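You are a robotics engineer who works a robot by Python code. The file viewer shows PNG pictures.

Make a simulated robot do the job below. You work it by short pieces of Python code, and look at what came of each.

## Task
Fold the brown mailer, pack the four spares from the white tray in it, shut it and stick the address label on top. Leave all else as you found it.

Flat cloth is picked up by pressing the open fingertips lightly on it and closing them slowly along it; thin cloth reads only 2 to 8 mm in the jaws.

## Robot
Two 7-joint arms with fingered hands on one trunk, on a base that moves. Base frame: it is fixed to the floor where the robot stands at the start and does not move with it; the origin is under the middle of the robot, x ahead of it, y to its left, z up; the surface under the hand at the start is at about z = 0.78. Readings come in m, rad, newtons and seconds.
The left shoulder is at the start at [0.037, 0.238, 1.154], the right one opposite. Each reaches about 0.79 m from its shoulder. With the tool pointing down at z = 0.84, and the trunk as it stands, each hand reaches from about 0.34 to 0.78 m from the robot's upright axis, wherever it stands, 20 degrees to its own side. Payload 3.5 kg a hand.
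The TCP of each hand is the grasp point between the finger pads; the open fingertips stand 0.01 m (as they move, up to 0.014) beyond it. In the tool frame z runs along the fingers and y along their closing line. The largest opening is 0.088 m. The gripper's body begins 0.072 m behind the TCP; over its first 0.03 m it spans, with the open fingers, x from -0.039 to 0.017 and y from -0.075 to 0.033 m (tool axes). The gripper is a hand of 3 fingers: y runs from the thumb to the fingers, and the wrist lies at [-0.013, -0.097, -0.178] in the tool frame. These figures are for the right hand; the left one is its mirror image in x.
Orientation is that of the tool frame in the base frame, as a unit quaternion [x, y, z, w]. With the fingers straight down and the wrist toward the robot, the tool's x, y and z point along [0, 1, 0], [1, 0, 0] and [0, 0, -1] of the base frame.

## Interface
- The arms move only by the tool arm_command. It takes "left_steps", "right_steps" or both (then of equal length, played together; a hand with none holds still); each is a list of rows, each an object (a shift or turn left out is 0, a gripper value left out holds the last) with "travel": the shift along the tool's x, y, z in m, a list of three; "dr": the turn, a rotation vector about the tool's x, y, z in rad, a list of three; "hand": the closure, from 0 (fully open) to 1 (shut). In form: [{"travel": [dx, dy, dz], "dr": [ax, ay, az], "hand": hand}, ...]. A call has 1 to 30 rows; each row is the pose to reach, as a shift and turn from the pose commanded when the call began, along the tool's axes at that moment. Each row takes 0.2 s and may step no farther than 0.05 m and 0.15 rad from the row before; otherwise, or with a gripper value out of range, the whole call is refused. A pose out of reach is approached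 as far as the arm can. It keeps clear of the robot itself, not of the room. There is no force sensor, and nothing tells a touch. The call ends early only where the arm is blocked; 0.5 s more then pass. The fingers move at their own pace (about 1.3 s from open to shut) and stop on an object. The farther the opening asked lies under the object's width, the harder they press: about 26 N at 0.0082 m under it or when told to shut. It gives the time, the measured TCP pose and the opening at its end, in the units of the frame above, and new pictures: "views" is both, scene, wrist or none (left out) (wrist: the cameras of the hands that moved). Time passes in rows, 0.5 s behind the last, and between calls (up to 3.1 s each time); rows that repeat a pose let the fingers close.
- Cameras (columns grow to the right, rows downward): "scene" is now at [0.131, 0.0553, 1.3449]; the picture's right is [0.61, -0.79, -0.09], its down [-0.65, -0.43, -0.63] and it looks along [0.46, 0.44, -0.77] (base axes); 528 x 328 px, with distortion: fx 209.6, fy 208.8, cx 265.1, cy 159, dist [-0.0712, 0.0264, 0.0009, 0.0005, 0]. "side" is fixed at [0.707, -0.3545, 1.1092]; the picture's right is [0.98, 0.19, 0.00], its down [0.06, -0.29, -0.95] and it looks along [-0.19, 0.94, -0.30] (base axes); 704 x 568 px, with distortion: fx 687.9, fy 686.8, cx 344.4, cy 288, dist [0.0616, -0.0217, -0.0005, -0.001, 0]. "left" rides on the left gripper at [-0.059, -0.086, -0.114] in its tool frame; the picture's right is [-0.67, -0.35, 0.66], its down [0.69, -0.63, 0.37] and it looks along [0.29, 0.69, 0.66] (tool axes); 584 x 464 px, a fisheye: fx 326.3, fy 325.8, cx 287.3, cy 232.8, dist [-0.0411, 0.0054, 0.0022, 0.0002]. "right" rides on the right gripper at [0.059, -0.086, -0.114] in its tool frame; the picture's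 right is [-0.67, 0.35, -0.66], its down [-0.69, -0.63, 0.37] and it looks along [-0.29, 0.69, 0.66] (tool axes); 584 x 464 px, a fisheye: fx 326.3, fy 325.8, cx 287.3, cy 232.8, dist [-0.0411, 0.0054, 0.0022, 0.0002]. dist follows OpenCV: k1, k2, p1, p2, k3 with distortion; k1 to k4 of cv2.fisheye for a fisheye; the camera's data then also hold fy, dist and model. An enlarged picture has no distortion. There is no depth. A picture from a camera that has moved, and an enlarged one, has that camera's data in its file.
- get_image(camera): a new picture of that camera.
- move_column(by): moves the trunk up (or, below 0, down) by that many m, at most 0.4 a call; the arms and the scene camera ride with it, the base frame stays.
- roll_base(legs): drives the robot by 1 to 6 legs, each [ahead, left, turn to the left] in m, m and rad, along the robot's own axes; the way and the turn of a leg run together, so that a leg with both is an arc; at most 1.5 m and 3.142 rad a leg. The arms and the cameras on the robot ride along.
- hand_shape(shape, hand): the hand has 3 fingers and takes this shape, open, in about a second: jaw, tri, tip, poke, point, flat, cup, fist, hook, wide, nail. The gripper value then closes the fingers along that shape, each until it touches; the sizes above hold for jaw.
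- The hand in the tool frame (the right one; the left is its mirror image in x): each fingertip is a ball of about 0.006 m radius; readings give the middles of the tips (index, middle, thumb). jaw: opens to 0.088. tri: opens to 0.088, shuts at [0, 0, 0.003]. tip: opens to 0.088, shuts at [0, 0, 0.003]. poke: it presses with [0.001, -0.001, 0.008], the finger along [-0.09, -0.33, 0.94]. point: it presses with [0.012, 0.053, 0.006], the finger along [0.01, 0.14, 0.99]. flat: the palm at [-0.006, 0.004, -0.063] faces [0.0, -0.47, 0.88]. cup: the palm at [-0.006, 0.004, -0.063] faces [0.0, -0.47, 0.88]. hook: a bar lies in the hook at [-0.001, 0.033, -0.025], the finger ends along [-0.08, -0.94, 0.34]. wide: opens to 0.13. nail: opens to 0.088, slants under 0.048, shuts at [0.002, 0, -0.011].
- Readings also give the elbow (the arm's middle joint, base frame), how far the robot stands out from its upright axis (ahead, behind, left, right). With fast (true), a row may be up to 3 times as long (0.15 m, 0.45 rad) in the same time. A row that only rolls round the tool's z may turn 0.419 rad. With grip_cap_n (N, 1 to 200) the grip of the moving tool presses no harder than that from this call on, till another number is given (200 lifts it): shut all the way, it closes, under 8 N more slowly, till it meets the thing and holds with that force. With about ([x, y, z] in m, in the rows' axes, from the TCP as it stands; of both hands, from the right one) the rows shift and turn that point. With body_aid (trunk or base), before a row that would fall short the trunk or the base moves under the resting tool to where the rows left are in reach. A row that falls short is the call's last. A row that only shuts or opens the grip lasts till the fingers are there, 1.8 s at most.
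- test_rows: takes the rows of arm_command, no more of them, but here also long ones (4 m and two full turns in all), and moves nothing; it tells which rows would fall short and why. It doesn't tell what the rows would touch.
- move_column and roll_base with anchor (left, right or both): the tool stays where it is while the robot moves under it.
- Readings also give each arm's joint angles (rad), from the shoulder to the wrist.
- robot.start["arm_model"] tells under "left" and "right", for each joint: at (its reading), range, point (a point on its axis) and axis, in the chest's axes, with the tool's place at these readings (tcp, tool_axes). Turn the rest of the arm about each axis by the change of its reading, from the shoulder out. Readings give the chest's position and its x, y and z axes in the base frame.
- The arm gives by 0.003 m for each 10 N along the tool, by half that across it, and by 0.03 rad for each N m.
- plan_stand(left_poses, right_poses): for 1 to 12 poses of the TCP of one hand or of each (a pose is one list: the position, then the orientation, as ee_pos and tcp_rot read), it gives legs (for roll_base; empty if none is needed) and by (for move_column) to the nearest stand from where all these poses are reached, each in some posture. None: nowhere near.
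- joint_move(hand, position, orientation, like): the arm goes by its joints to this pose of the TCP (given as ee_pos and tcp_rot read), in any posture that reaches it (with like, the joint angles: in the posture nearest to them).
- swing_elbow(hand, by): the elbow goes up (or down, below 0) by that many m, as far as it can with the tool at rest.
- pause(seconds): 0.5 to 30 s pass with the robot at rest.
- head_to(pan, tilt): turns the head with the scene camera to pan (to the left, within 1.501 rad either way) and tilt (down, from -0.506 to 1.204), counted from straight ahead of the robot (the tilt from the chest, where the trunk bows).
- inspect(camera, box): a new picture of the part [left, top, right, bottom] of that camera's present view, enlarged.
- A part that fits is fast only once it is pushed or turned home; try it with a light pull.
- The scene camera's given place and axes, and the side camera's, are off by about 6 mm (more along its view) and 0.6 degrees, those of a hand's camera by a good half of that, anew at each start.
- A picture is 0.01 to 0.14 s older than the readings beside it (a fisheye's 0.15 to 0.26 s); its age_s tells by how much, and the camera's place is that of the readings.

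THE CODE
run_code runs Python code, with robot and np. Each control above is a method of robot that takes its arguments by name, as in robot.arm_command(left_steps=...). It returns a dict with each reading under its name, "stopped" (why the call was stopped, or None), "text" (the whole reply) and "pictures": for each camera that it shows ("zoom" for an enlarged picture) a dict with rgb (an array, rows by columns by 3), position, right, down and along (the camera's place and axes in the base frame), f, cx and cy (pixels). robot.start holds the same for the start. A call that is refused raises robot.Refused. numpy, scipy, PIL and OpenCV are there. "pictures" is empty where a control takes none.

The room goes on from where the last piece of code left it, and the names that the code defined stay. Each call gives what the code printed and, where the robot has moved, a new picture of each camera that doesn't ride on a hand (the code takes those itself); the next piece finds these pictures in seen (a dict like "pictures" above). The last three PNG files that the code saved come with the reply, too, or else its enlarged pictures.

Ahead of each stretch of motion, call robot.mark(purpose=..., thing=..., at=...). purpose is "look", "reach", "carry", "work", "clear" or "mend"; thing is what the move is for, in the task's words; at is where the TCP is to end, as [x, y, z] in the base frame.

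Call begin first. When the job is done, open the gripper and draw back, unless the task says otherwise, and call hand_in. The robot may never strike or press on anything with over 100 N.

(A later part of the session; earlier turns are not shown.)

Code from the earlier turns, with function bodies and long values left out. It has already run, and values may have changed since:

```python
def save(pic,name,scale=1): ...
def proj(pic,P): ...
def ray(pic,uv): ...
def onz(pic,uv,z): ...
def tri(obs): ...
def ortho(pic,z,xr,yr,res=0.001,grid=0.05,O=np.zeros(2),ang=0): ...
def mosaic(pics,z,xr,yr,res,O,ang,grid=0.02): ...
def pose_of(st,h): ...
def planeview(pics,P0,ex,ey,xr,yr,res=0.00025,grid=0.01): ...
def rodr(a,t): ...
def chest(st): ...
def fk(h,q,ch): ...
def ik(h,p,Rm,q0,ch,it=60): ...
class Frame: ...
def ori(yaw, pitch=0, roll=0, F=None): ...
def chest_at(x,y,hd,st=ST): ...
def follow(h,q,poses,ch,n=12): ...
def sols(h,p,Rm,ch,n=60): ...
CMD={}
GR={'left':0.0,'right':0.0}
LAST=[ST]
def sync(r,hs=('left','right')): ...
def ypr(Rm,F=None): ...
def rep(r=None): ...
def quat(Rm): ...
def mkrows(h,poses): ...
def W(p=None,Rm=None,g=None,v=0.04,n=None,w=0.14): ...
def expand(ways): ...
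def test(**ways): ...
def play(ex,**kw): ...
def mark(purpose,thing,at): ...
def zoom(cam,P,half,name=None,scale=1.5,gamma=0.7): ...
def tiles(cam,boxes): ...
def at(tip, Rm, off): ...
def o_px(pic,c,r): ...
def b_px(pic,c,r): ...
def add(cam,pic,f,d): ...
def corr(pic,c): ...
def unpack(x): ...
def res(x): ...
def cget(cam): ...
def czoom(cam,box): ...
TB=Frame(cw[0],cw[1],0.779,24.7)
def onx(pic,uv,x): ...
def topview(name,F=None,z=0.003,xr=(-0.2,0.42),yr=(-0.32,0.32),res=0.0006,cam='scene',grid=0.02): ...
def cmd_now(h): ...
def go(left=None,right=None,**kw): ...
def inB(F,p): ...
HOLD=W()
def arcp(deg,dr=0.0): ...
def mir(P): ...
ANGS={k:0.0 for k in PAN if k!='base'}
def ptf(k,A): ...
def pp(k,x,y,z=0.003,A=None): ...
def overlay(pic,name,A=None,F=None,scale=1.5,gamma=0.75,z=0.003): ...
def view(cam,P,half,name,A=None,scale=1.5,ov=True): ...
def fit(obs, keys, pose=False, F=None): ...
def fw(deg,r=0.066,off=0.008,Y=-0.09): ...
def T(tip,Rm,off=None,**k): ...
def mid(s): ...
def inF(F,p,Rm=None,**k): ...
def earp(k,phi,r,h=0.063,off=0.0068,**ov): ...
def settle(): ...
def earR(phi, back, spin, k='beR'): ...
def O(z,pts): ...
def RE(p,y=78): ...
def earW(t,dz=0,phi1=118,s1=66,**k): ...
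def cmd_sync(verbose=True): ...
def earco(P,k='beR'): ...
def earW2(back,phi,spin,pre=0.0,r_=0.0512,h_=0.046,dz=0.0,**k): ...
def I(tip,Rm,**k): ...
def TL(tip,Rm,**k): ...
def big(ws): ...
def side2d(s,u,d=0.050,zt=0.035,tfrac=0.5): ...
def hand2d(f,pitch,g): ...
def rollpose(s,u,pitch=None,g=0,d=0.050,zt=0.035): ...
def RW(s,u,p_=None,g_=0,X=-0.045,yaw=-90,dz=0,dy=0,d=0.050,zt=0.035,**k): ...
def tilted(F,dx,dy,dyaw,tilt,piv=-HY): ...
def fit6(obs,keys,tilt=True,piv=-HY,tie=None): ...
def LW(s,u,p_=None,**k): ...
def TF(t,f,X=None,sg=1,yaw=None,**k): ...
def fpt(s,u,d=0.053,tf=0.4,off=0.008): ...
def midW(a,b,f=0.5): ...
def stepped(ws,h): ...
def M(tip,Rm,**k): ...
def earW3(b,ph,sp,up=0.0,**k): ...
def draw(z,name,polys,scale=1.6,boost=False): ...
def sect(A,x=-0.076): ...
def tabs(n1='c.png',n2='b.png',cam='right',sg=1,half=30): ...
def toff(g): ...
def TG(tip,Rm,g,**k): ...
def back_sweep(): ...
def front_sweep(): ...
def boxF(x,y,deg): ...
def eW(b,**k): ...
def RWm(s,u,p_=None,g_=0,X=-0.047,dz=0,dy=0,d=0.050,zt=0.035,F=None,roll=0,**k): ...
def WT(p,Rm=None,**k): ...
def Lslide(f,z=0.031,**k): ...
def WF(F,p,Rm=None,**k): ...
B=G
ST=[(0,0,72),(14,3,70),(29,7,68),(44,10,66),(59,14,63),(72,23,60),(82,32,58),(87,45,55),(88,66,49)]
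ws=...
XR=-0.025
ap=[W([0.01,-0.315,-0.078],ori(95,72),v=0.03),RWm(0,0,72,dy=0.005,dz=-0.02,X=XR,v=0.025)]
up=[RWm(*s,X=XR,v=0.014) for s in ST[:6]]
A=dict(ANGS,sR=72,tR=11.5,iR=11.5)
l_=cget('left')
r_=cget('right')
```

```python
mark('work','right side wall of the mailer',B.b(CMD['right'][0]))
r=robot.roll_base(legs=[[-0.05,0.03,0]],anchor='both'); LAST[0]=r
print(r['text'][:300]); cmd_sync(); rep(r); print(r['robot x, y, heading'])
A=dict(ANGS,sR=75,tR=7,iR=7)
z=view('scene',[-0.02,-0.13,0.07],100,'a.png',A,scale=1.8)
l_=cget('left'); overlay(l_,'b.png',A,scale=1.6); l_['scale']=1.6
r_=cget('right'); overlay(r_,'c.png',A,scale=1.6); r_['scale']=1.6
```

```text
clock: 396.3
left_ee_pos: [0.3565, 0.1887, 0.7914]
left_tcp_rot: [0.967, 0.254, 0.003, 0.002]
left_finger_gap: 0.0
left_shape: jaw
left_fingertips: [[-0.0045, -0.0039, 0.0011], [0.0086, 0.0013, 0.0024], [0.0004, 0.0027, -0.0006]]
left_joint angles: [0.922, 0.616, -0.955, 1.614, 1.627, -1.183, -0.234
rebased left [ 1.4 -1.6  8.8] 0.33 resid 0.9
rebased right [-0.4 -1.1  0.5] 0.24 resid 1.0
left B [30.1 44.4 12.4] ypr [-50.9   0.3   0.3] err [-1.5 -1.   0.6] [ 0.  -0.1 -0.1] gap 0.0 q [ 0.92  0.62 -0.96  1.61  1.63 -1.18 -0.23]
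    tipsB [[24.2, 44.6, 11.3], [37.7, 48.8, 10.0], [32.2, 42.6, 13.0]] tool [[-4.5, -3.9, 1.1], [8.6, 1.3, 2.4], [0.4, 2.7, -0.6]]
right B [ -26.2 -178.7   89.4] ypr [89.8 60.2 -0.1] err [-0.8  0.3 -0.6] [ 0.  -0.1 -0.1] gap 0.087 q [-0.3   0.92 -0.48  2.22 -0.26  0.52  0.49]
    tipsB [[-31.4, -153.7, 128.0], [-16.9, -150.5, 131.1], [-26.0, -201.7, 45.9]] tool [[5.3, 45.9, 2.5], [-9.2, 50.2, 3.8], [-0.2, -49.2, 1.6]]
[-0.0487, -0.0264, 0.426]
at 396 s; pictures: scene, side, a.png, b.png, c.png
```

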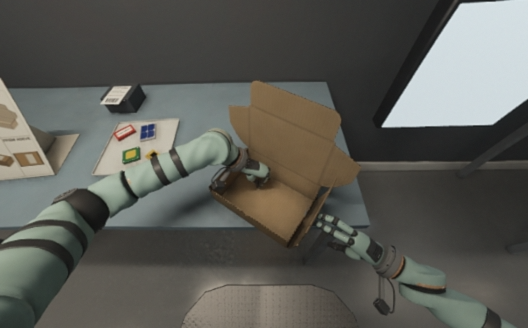

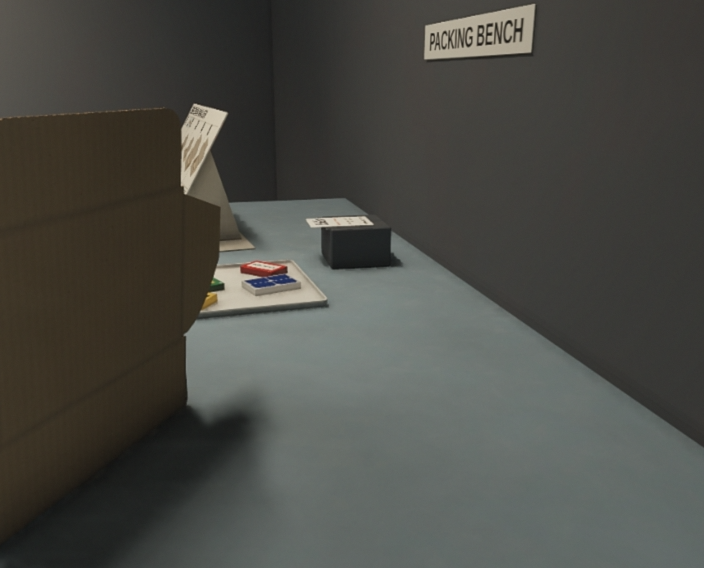

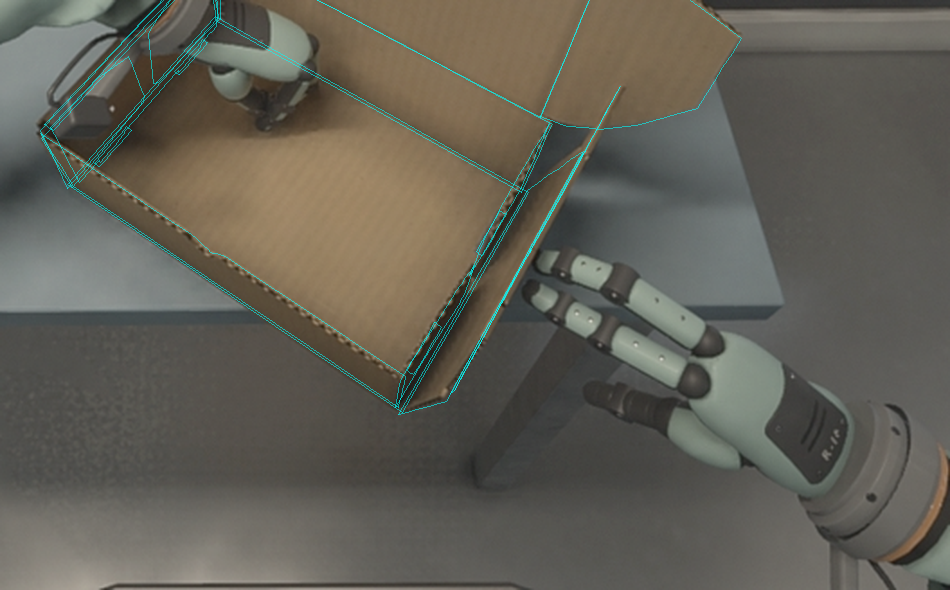

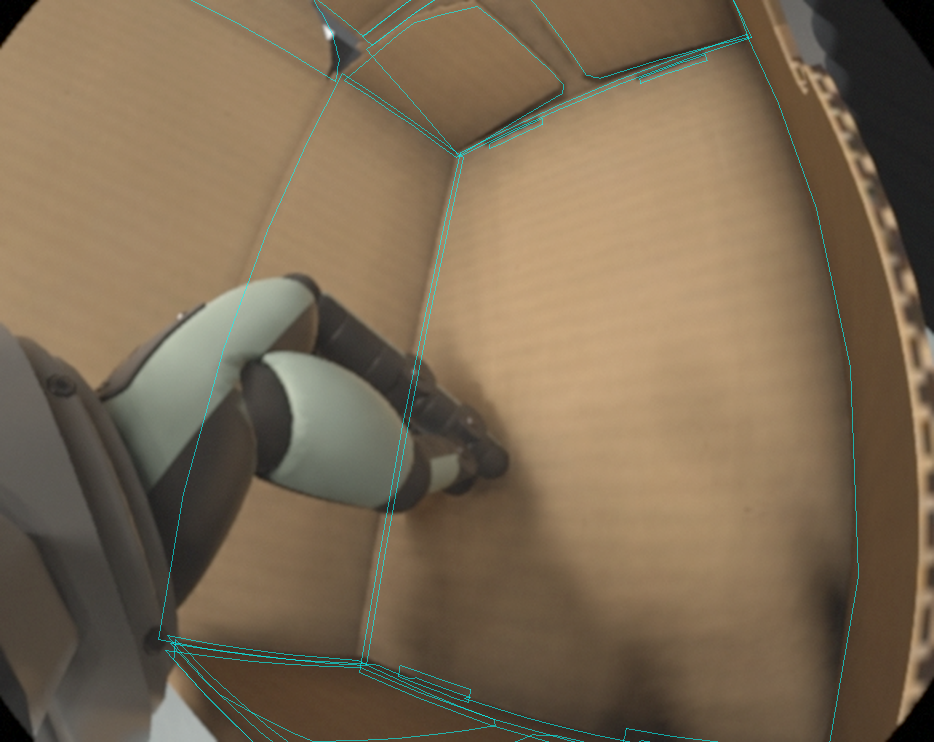

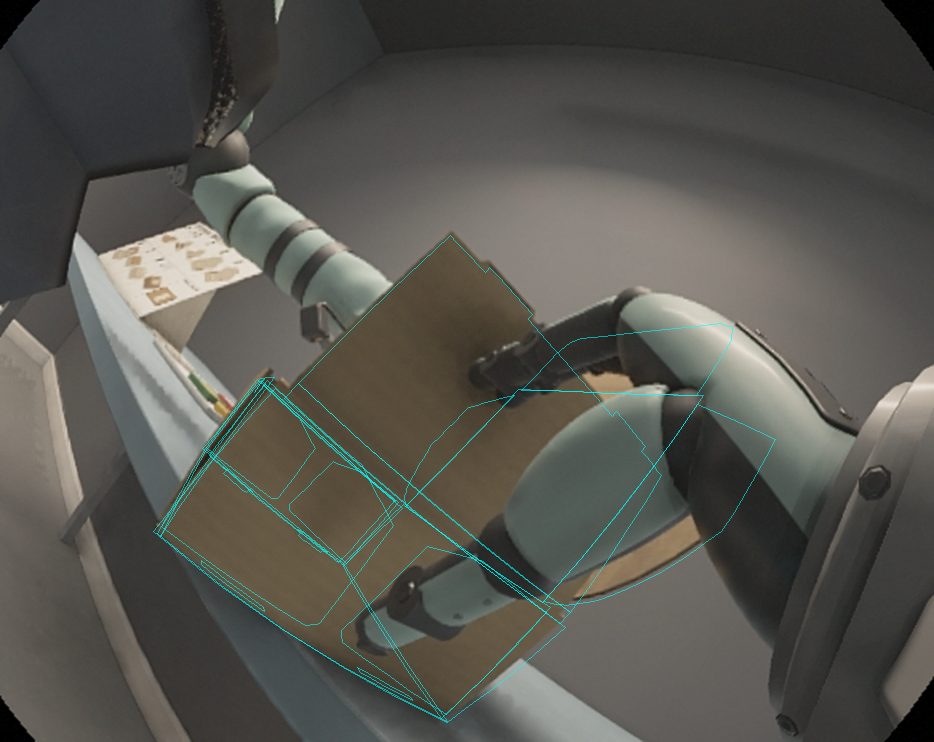

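```python
pl=B.b(CMD['left'][0]); LP=W([pl[0]-0.001,pl[1],0.004],CMD['left'][1],n=2)
st=[RWm(*s,X=XR,v=0.009,w=0.08) for s in [(81,30,58),(86,45,55),(87,66,49)]]+[TF([0.139,0.038],fpt(87,90,0.053),X=XR,sg=-1)]
mark('work','right inner wall of the mailer',B.b(st[-1]['p']))
go(left=[LP]+[HOLD]*4,right=[HOLD]+st)
A=dict(ANGS,sR=87,tR=45,iR=45)
z=view('scene',[-0.01,-0.11,0.07],75,'a.png',A,scale=1.8)
l_=cget('left'); overlay(l_,'b.png',A,scale=1.6); l_['scale']=1.6
r_=cget('right'); overlay(r_,'c.png',A,scale=1.6); r_['scale']=1.6
```

```text
left B [32.2 45.  11.9] ypr [-50.8   0.3   0.3] err [ 1.5 -0.4  7.9] [ 0.  -0.1  0. ] gap 0.0 q [ 0.92  0.62 -0.95  1.61  1.62 -1.18 -0.24]
    tipsB [[26.2, 45.1, 10.8], [38.8, 50.8, 9.7], [34.2, 43.1, 12.5]] tool [[-4.5, -3.9, 1.1], [8.8, -0.4, 2.2], [0.4, 2.7, -0.6]]
right B [ -21.8 -107.4   66.4] ypr [89.6 39.6 -0.2] err [ 3.2 -0.7 -1.7] [-0.2 -0.2 -0.4] gap 0.0737 q [ 0.19  1.   -0.85  2.33 -0.02 -0.26  0.8 ]
    tipsB [[-26.1, -79.5, 81.0], [-12.5, -76.4, 87.1], [-22.7, -125.8, 44.2]] tool [[4.5, 30.8, 6.5], [-9.1, 37.1, 3.9], [0.9, -28.3, 5.4]]
at 400 s; pictures: scene, side, a.png, b.png, c.png
```

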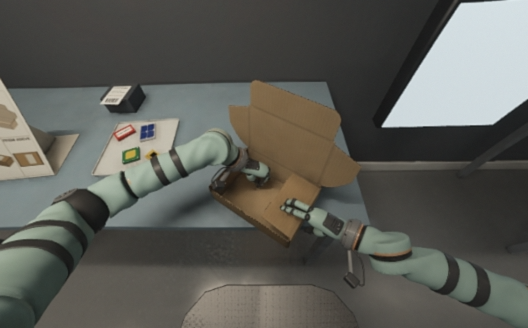

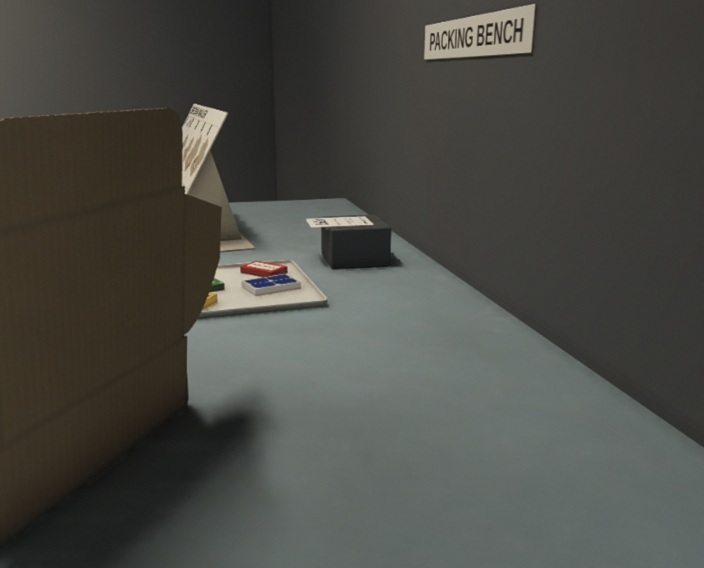

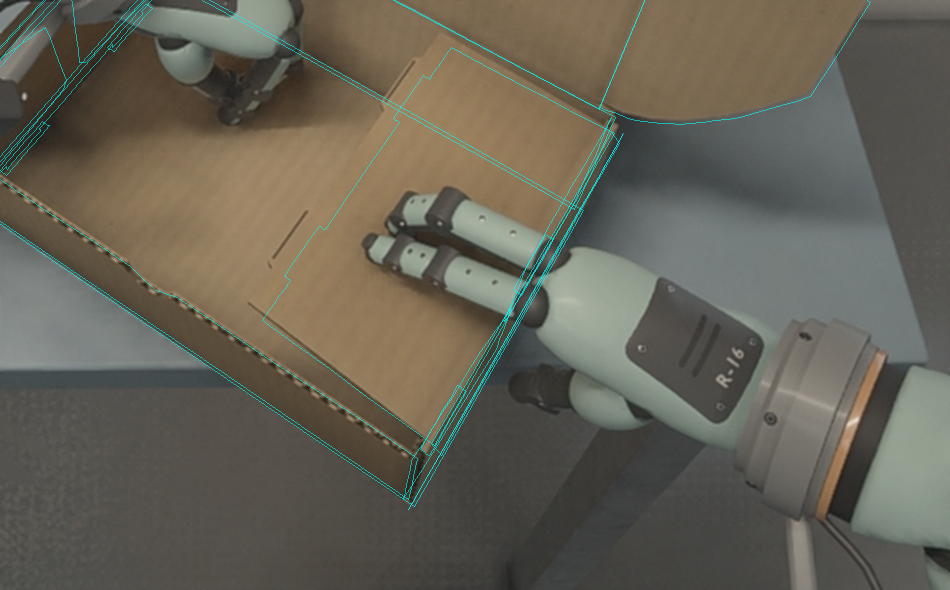

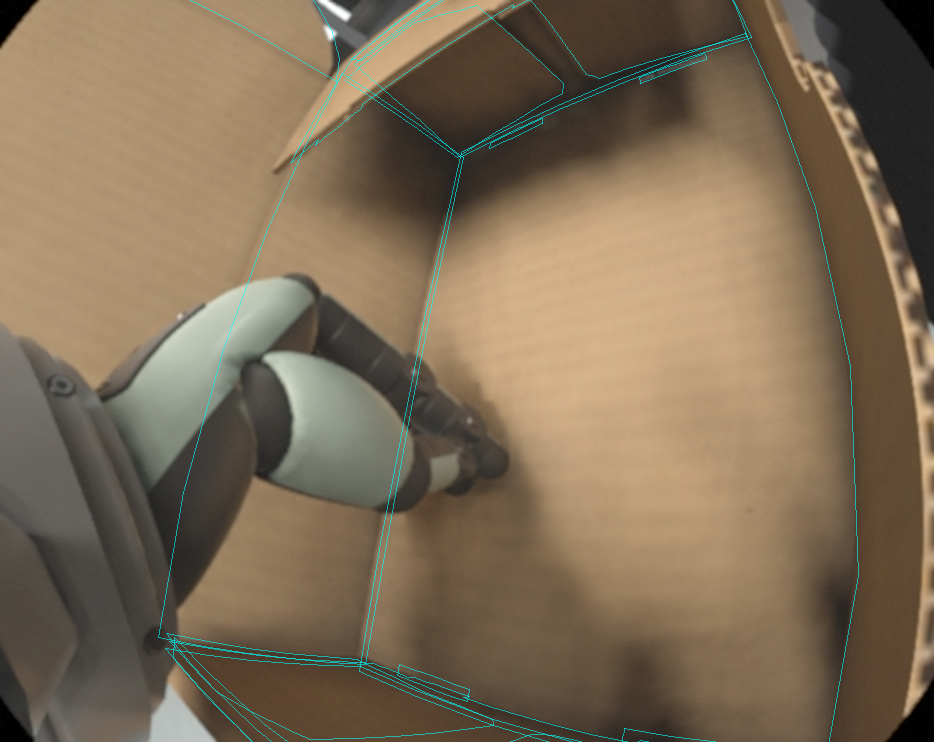

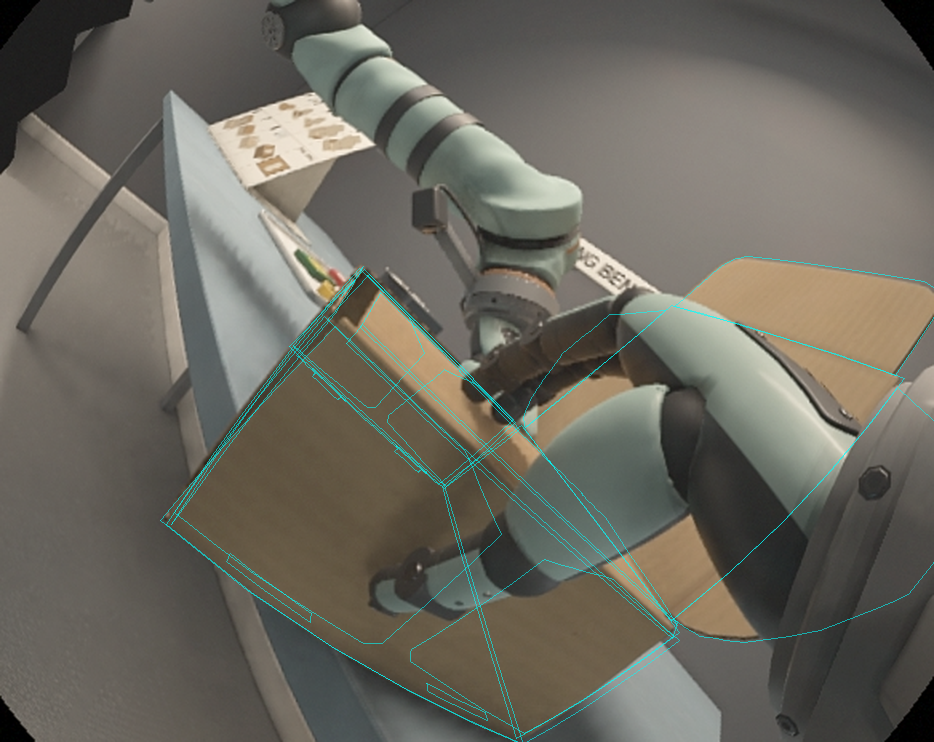

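```python
g_=robot.get_image(camera='left'); print([k for k in g_.keys()])
print(GR, LAST[0]['text'][:900])
A=dict(ANGS,sR=91,tR=42,iR=45)
zl=view('left',[0.0,-0.115,0.03],110,'b.png',A,scale=1.6)
z=view('scene',[-0.075,-0.12,0.06],25,'a.png',A,scale=1.6)
zr=view('right',[-0.08,-0.12,0.06],90,'c.png',A,scale=1.5)
```

```text
['stopped', 'text', 'taken', 'pictures']
{'left': np.float64(1.0), 'right': np.float64(0.13390676064239304)} clock: 399.2
left_ee_pos: [0.3586, 0.1889, 0.7909]
left_tcp_rot: [0.967, 0.255, 0.003, 0.002]
left_finger_gap: 0.0
left_shape: jaw
left_fingertips: [[-0.0045, -0.0039, 0.0011], [0.0088, -0.0004, 0.0022], [0.0004, 0.0027, -0.0006]]
left_joint angles: [0.92, 0.618, -0.953, 1.614, 1.625, -1.178, -0.239]
left_elbow: [0.0696, 0.4185, 0.9836]
right_ee_pos: [0.2799, 0.0477, 0.8454]
right_tcp_rot: [0.082, 0.937, 0.337, 0.031]
right_finger_gap: 0.0737
right_shape: jaw
right_fingertips: [[0.0045, 0.0308, 0.0065], [-0.0091, 0.0371, 0.0039], [0.0009, -0.0283, 0.0054]]
right_joint angles: [0.188, 1.002, -0.848, 2.334, -0.019, -0.264, 0.801]
right_elbow: [0.2333, -0.4224, 0.9653]
left joints allow a turn about the tool's z of: [3.84, -2.269]
right joints allow a turn about the tool's z of: [1.396, -2.793]
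trunk travel left (down, up): [-0.226, 0.228]
robot x, y, heading: [-0.0486, -0.0264, 0.426]
stan
at 400 s; pictures: b.png, a.png, c.png
```

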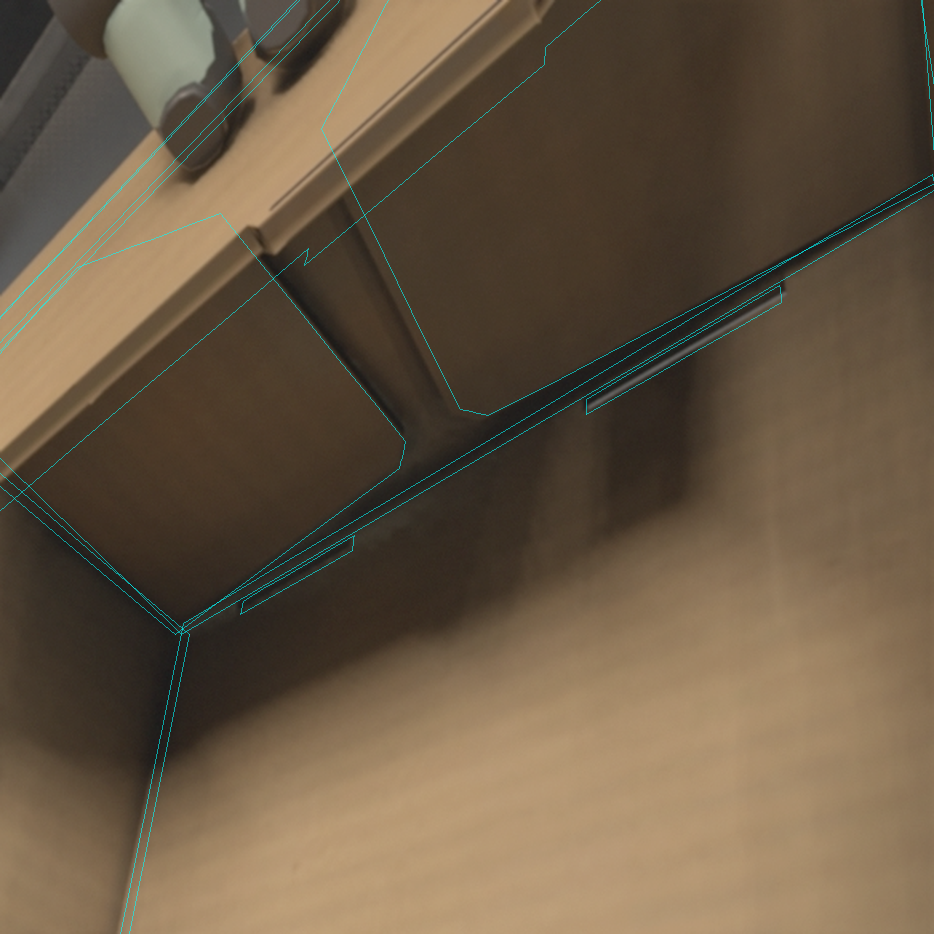

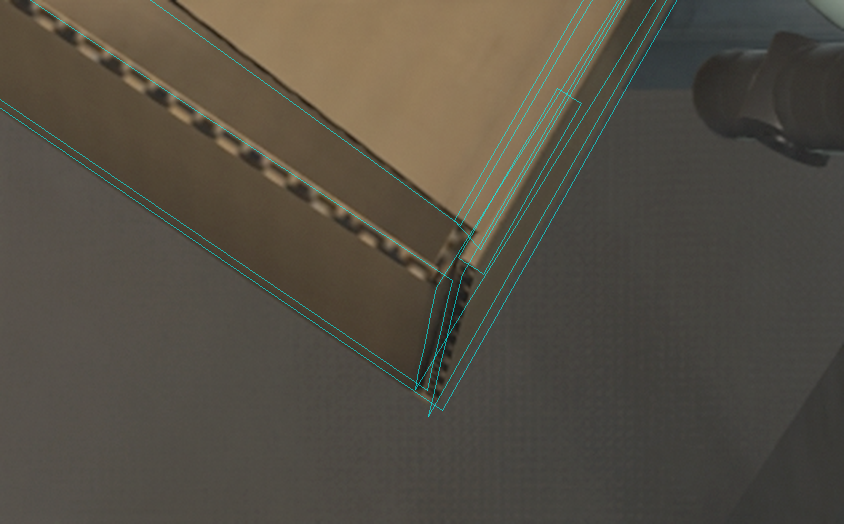

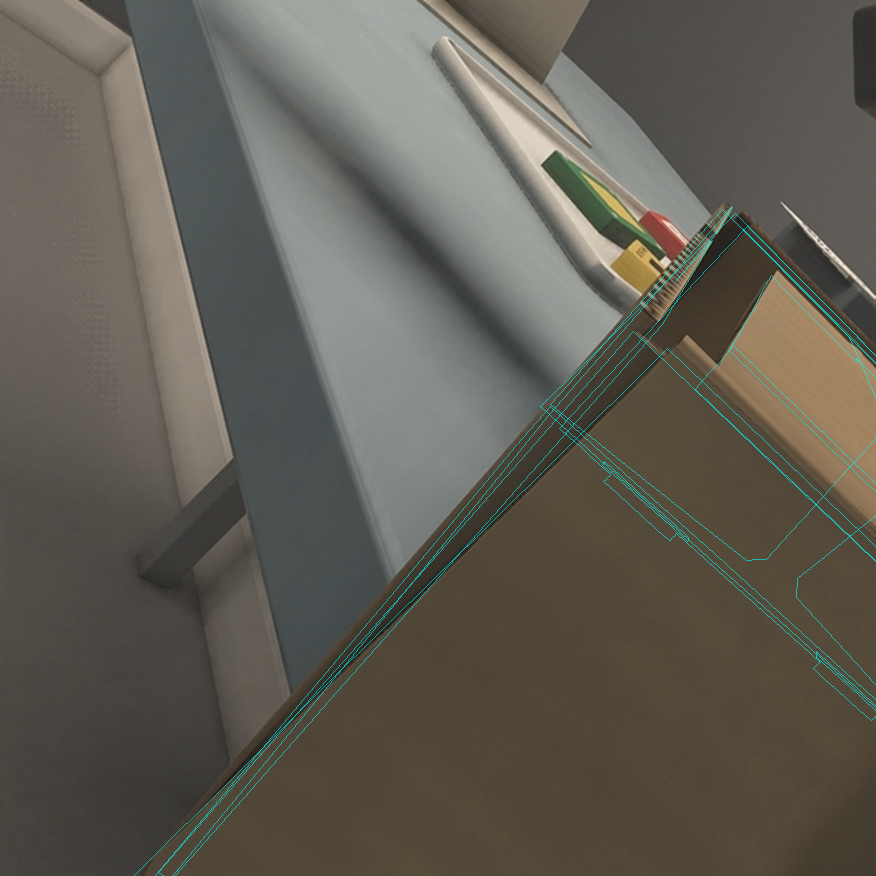

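```python
B=Frame(*B.w([0,0.001,0]),B.deg)
f0=fpt(87,90,0.053); tcp,_,_,_=hand2d(f0,42,0)
S0=W([XR,-tcp[0],tcp[1]],ori(90,42),g=0.0,n=1)
SS=[TF([0.137,0.036],fpt(87,106,0.054),X=XR,sg=-1),TF([0.136,0.035],fpt(87,121,0.055),X=XR,sg=-1)]
for w in [S0]+SS: print(np.round(B.b(w['p'])*1000,1),ypr(w['R']),w['g'])
def stepped2(ws,prev):
    out=[]
    for w in ws: out+=[midW(prev,w),dict(w,n=1,v=0.02,w=0.14)]; prev=w
    return [dict(w,v=0.02,w=0.14) for w in out]
seq=[S0,dict(HOLD,n=1)]+stepped2(SS,S0)
mark('work','right inner wall of the mailer',B.b(seq[-1]['p']))
go(left=[HOLD],right=seq)
A=dict(ANGS,sR=87,tR=55,iR=66)
z=view('scene',[-0.01,-0.11,0.07],60,'a.png',A,scale=1.8)
zl=view('left',[0.0,-0.115,0.03],130,'b.png',A,scale=1.6)
r_=cget('right'); overlay(r_,'c.png',A,scale=1.6); r_['scale']=1.6
```

```text
[ -25.  -110.    62.8] [90. 42. -0.] 0.0
[ -25.  -104.2   59.5] [90.  32.1  0. ] 0.22036686567648622
[ -25.  -104.2   51.7] [90.  23.8  0. ] 0.3210520080068945
left B [32.2 44.  11.9] ypr [-50.8   0.4   0.2] err [ 1.5 -0.4  7.9] [-0.1 -0.2  0. ] gap 0.0 q [ 0.92  0.62 -0.95  1.62  1.62 -1.18 -0.24]
    tipsB [[26.2, 44.1, 10.8], [38.8, 49.8, 9.7], [34.2, 42.1, 12.5]] tool [[-4.5, -3.9, 1.1], [8.8, -0.4, 2.2], [0.4, 2.7, -0.6]]
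right B [ -23.  -104.3   52. ] ypr [90.3 24.1  0. ] err [ 2.  -0.1  0.3] [0.3 0.  0.3] gap 0.0733 q [ 0.48  1.05 -1.05  2.39  0.32 -0.66  0.87]
    tipsB [[-28.1, -66.2, 64.1], [-14.0, -62.1, 66.2], [-22.1, -134.7, 34.6]] tool [[5.0, 39.7, 4.5], [-9.2, 44.3, 4.2], [-0.7, -34.9, 3.5]]
at 404 s; pictures: scene, side, a.png, b.png, c.png
```

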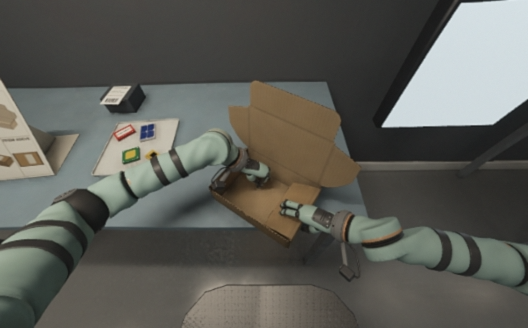

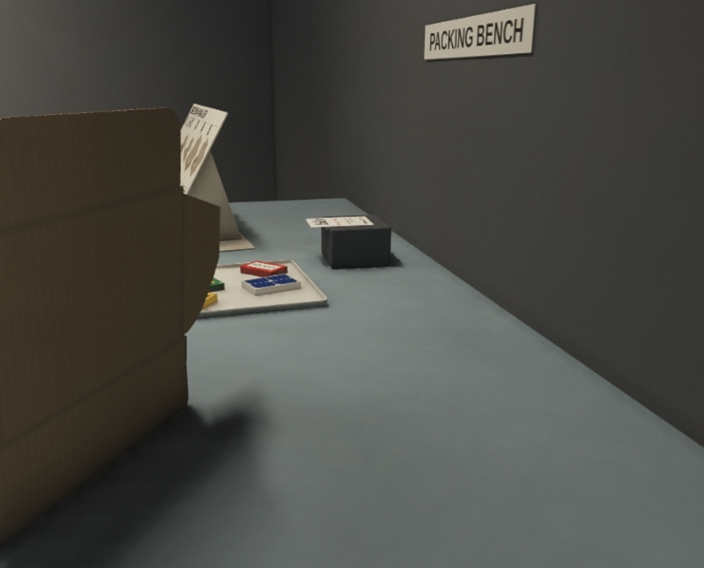

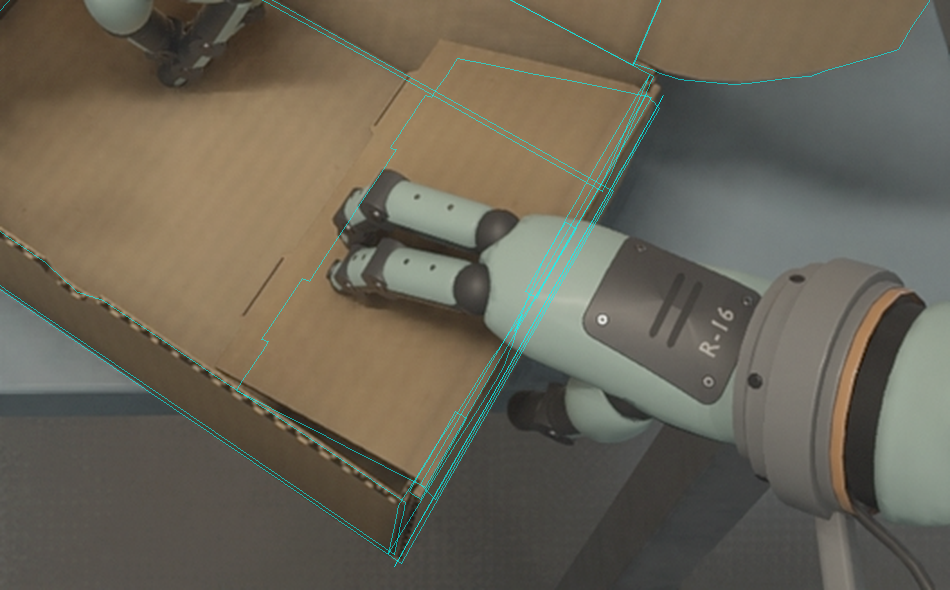

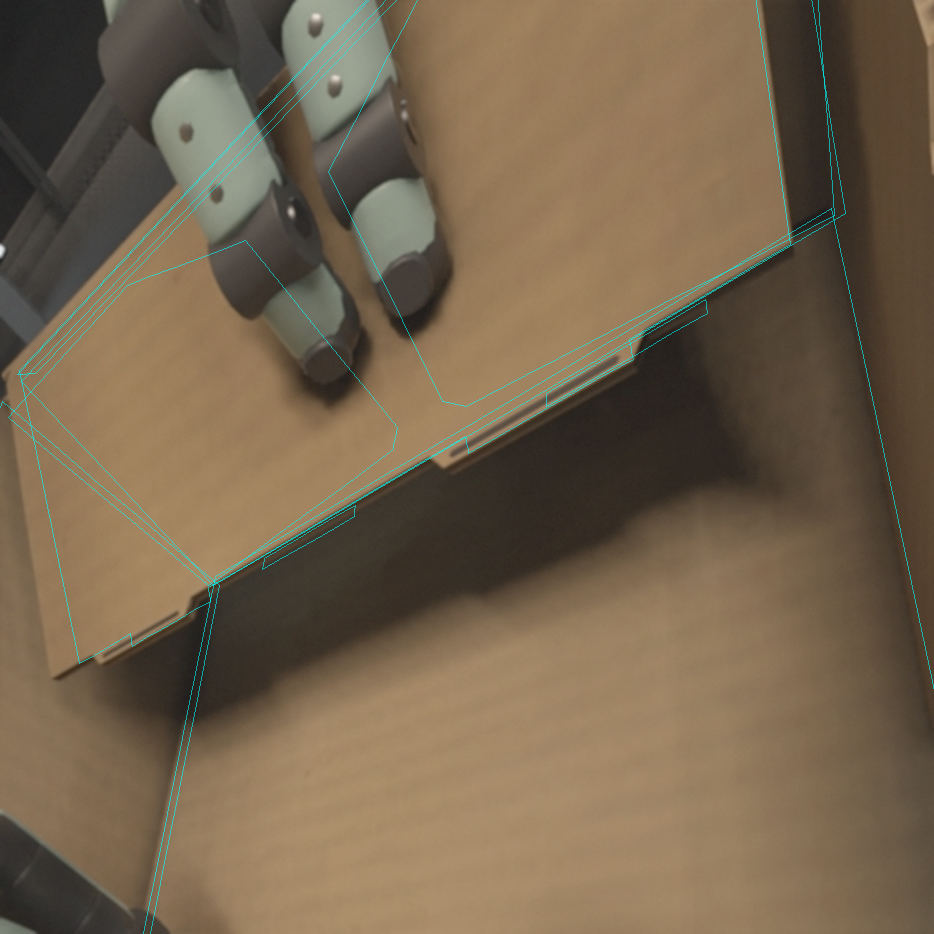

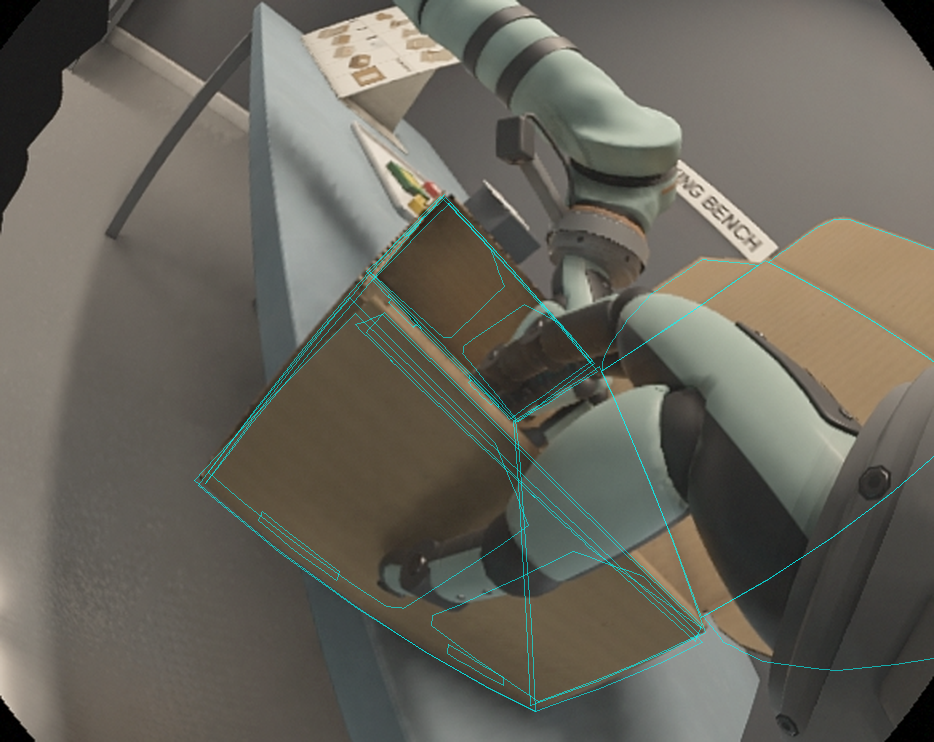

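```python
ANGS.update(sR=90,tR=50,iR=62)
ob=O(z,[(441,41,'iR',0.073,-0.2836,0),(218,370,'iR',-0.073,-0.2836,0),(660,88,'sR',0.0805,-0.2,0),(418,478,'iR',-0.076,-0.2068,0),(398,500,'front',-0.1565,-0.12,0.0015)])
ob+=O(zl,[(54,678,'iR',0.073,-0.2836,0),(792,247,'iR',-0.073,-0.2836,0),(5,375,'iR',0.076,-0.2068,0)])
ob+=O(r_,[(367,298,'sR',-0.0805,-0.2,0),(200,480,'sR',-0.0805,-0.1235,0),(535,706,'sR',0.0805,-0.1235,0),(703,630,'sR',0.0805,-0.2,0)])
A,G=fit(ob,['sR','tR','iR'],pose=True)
def inpanel(k,P,A):
    Rk,t=ptf(k,A); return Rk.T@(np.asarray(P)-t)
r=LAST[0]; p,Q=pose_of(r,'right'); tips=p+np.array(r['right_fingertips'])@Q.as_matrix().T
for t_ in tips[:2]: print(np.round(inpanel('iR',G.b(t_),A)*1000+[0,206.8,0],1))
print(np.round(inpanel('sR',G.b(tips[2]),A)*1000+[0,123.5,0],1))
z1=view('scene',[-0.075,-0.12,0.07],16,'a.png',A,scale=1.6,ov=False)
z2=view('scene',[0.075,-0.12,0.075],16,'b.png',A,scale=1.6,ov=False)
z3=view('right',[-0.075,-0.12,0.075],50,'c.png',A,scale=1.5,ov=False)
```

```text
fit {'sR': np.float64(89.2), 'tR': np.float64(40.8), 'iR': np.float64(77.1)} pose [-0.1  3.6  0.1] res [-0.2  0.7 -0.4  1.4 -3.3  1.2 -6.3 -4.3 -2.8 -0.   2.2 -0.6 -1.8 -1.7
 -3.2  1.2 -4.5  6.7 -2.8  0.1 -0.   2.5 -1.8  3.2]
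[-28.1 -53.6  -4.5]
[-14.  -56.3  -8.3]
[-22.3 -33.3 -12.8]
at 404 s; pictures: a.png, b.png, c.png
```

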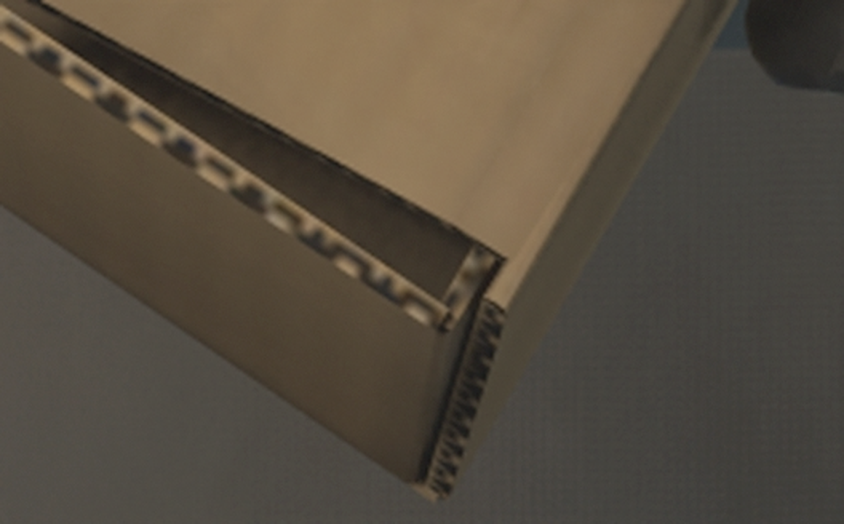

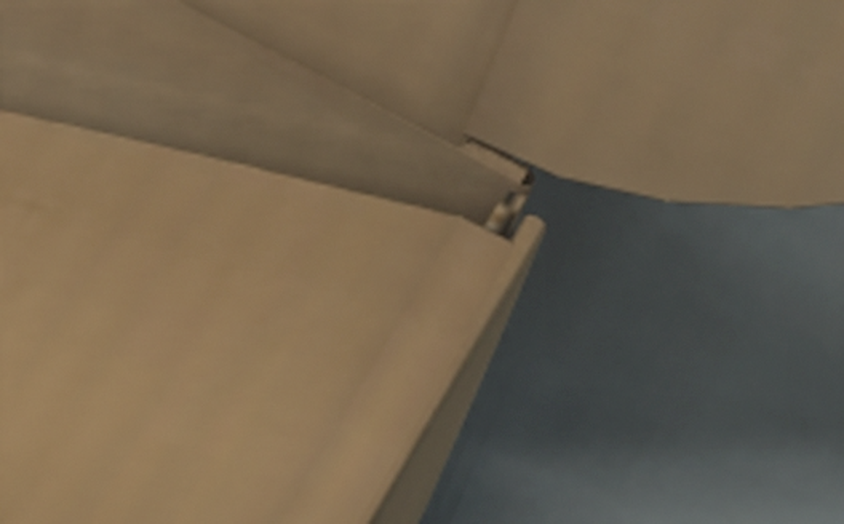

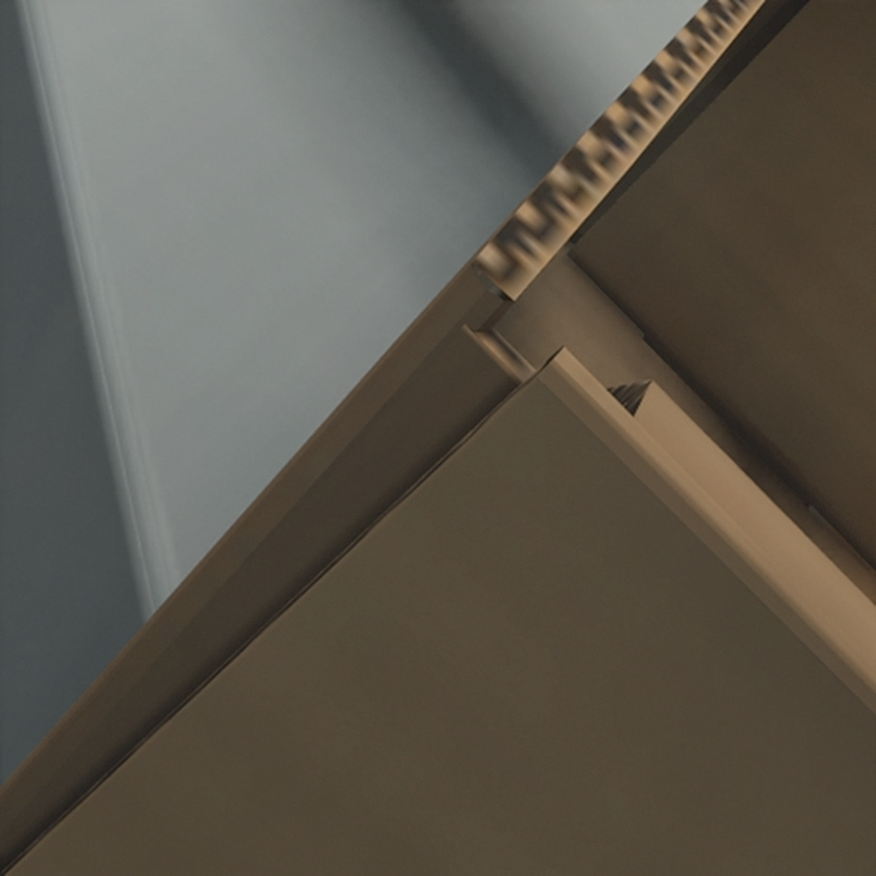

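```python
B=Frame(*B.w([0,0.003,0]),B.deg)
SS=[TF([0.1345,0.034],fpt(87,136,0.054),X=XR,sg=-1),TF([0.134,0.032],fpt(87,151,0.054),X=XR,sg=-1)]
for w in SS: print(np.round(B.b(w['p'])*1000,1),ypr(w['R']),w['g'])
seq=stepped2(SS,dict(p=CMD['right'][0],R=CMD['right'][1]))
mark('work','right inner wall of the mailer',B.b(seq[-1]['p']))
go(left=[HOLD],right=seq)
A=dict(ANGS,sR=87,tR=60,iR=91)
z=view('scene',[-0.01,-0.11,0.07],60,'a.png',A,scale=1.8)
zl=view('left',[0.0,-0.115,0.03],130,'b.png',A,scale=1.6)
r_=cget('right'); overlay(r_,'c.png',A,scale=1.6); r_['scale']=1.6
```

```text
[ -25.  -106.6   45. ] [90.  16.7  0. ] 0.45794171734054634
[ -25.  -110.6   38.5] [90.   9.5  0. ] 0.5893268646325475
left B [32.2 41.  11.9] ypr [-50.8   0.3   0.4] err [ 1.5 -0.4  7.9] [ 0.  -0.2  0. ] gap 0.0 q [ 0.92  0.62 -0.95  1.62  1.62 -1.18 -0.23]
    tipsB [[26.2, 41.1, 10.7], [38.8, 46.8, 9.8], [34.2, 39.1, 12.5]] tool [[-4.5, -3.9, 1.1], [8.8, -0.4, 2.2], [0.4, 2.7, -0.6]]
right B [ -24.1 -110.1   39.2] ypr [89.9  9.8  0. ] err [0.9 0.5 0.7] [ 0.2  0.  -0.1] gap 0.0391 q [ 0.71  1.01 -1.18  2.39  0.64 -0.98  0.95]
    tipsB [[-29.3, -83.8, 40.8], [-15.2, -79.3, 40.6], [-24.4, -130.5, 33.5]] tool [[5.3, 26.2, 2.9], [-8.8, 30.6, 3.9], [0.2, -21.1, 2.1]]
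at 406 s; pictures: scene, side, a.png, b.png, c.png
```

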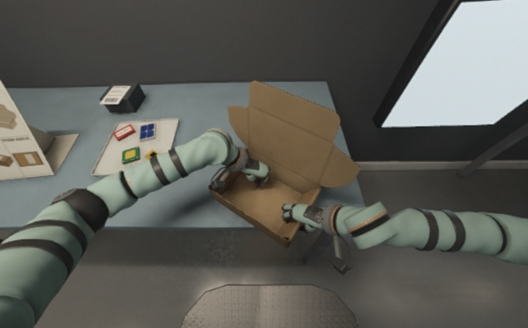

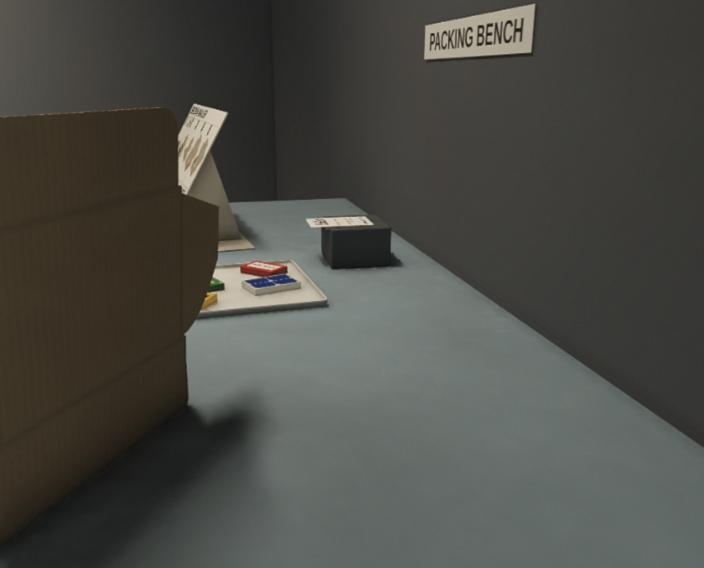

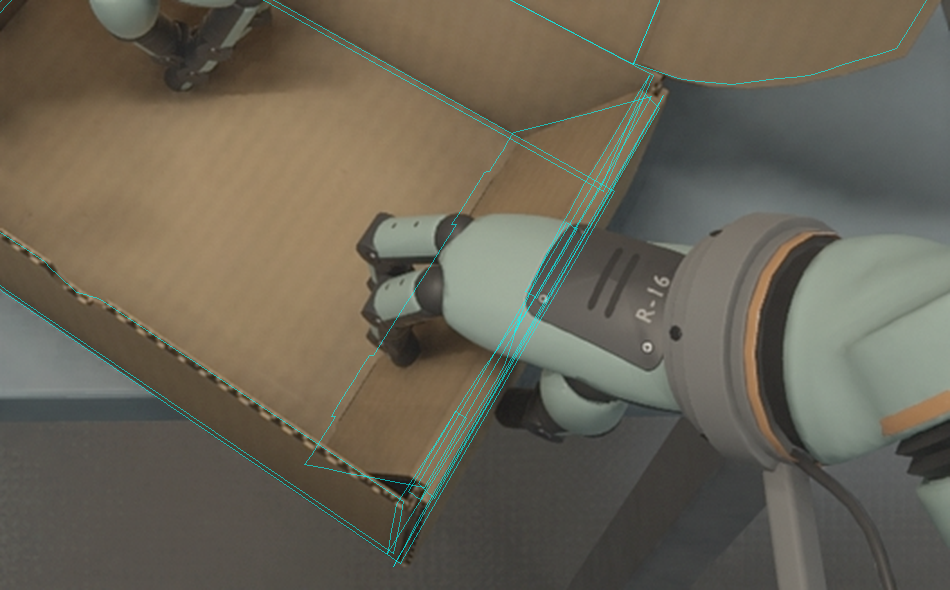

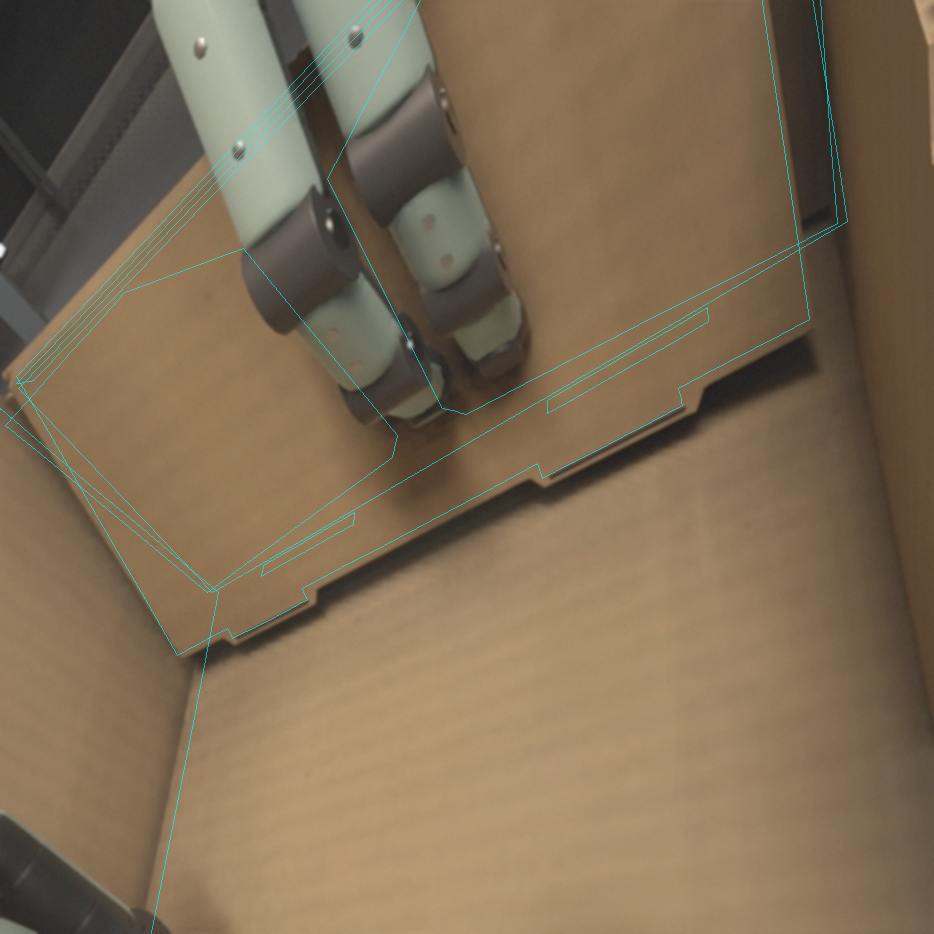

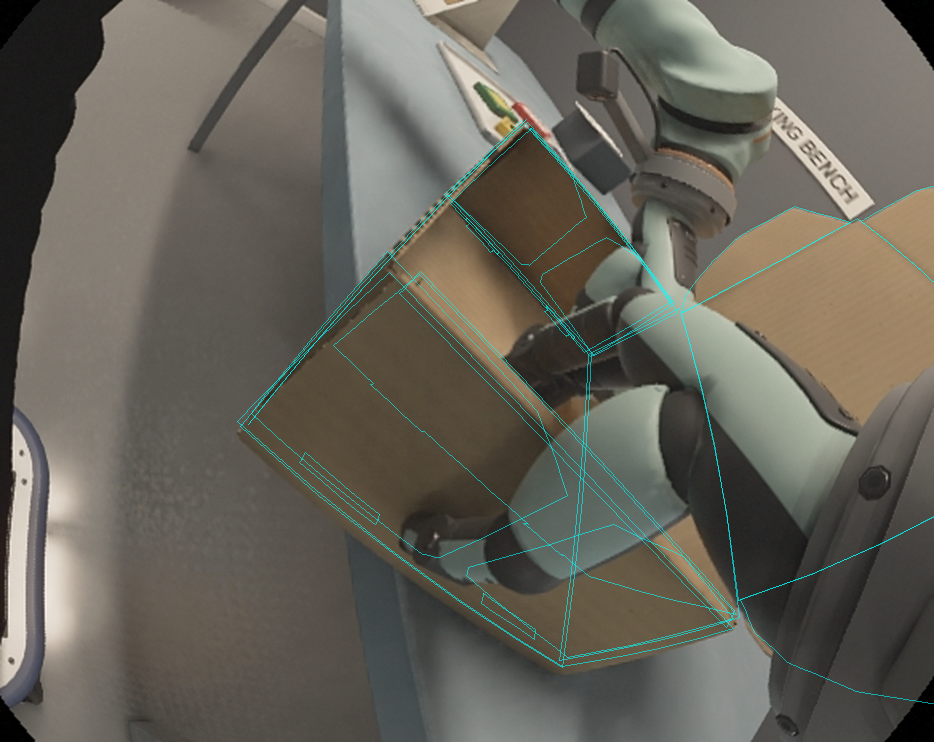

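```python
ANGS.update(sR=88,tR=60,iR=91)
ob=O(z,[(517,133,'iR',0.073,-0.2836,0),(668,91,'sR',0.0805,-0.2,0),(427,484,'iR',-0.076,-0.2068,0),(405,503,'front',-0.1565,-0.12,0.0015),(409,565,'sR',-0.0805,-0.1235,0)])
ob+=O(zl,[(179,656,'iR',0.073,-0.2836,0),(812,324,'iR',-0.073,-0.2836,0),(3,375,'iR',0.076,-0.2068,0)])
ob+=O(r_,[(407,268,'sR',-0.0805,-0.2,0),(238,433,'sR',-0.0805,-0.1235,0),(565,674,'sR',0.0805,-0.1235,0),(735,630,'sR',0.0805,-0.2,0)])
A,G=fit(ob,['sR','tR','iR'],pose=True)
r=LAST[0]; p,Q=pose_of(r,'right'); tips=p+np.array(r['right_fingertips'])@Q.as_matrix().T
for t_ in tips[:2]: print(np.round(inpanel('iR',G.b(t_),A)*1000+[0,206.8,0],1))
print(np.round(inpanel('sR',G.b(tips[2]),A)*1000+[0,123.5,0],1))
z1=view('scene',[-0.075,-0.12,0.07],16,'a.png',A,scale=1.6,ov=False)
z2=view('scene',[0.075,-0.12,0.075],16,'b.png',A,scale=1.6,ov=False)
z3=view('right',[-0.075,-0.12,0.075],50,'c.png',A,scale=1.5,ov=False)
```

```text
fit {'sR': np.float64(89.5), 'tR': np.float64(42.0), 'iR': np.float64(110.7)} pose [ 0.9 -0.5 -0.1] res [-0.3 -0.6 -1.6  1.6 -7.5 -5.9 -0.7  1.  -2.8  3.  -2.1 -1.2 -5.7 -3.
 -1.2  3.2 -9.3  4.4 -2.9 -1.4 -1.7  0.4 -0.3 -0. ]
[-30.1 -54.3 -10.9]
[-16.  -56.6 -14.8]
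[-25.1 -32.1  -4.8]
at 406 s; pictures: a.png, b.png, c.png
```

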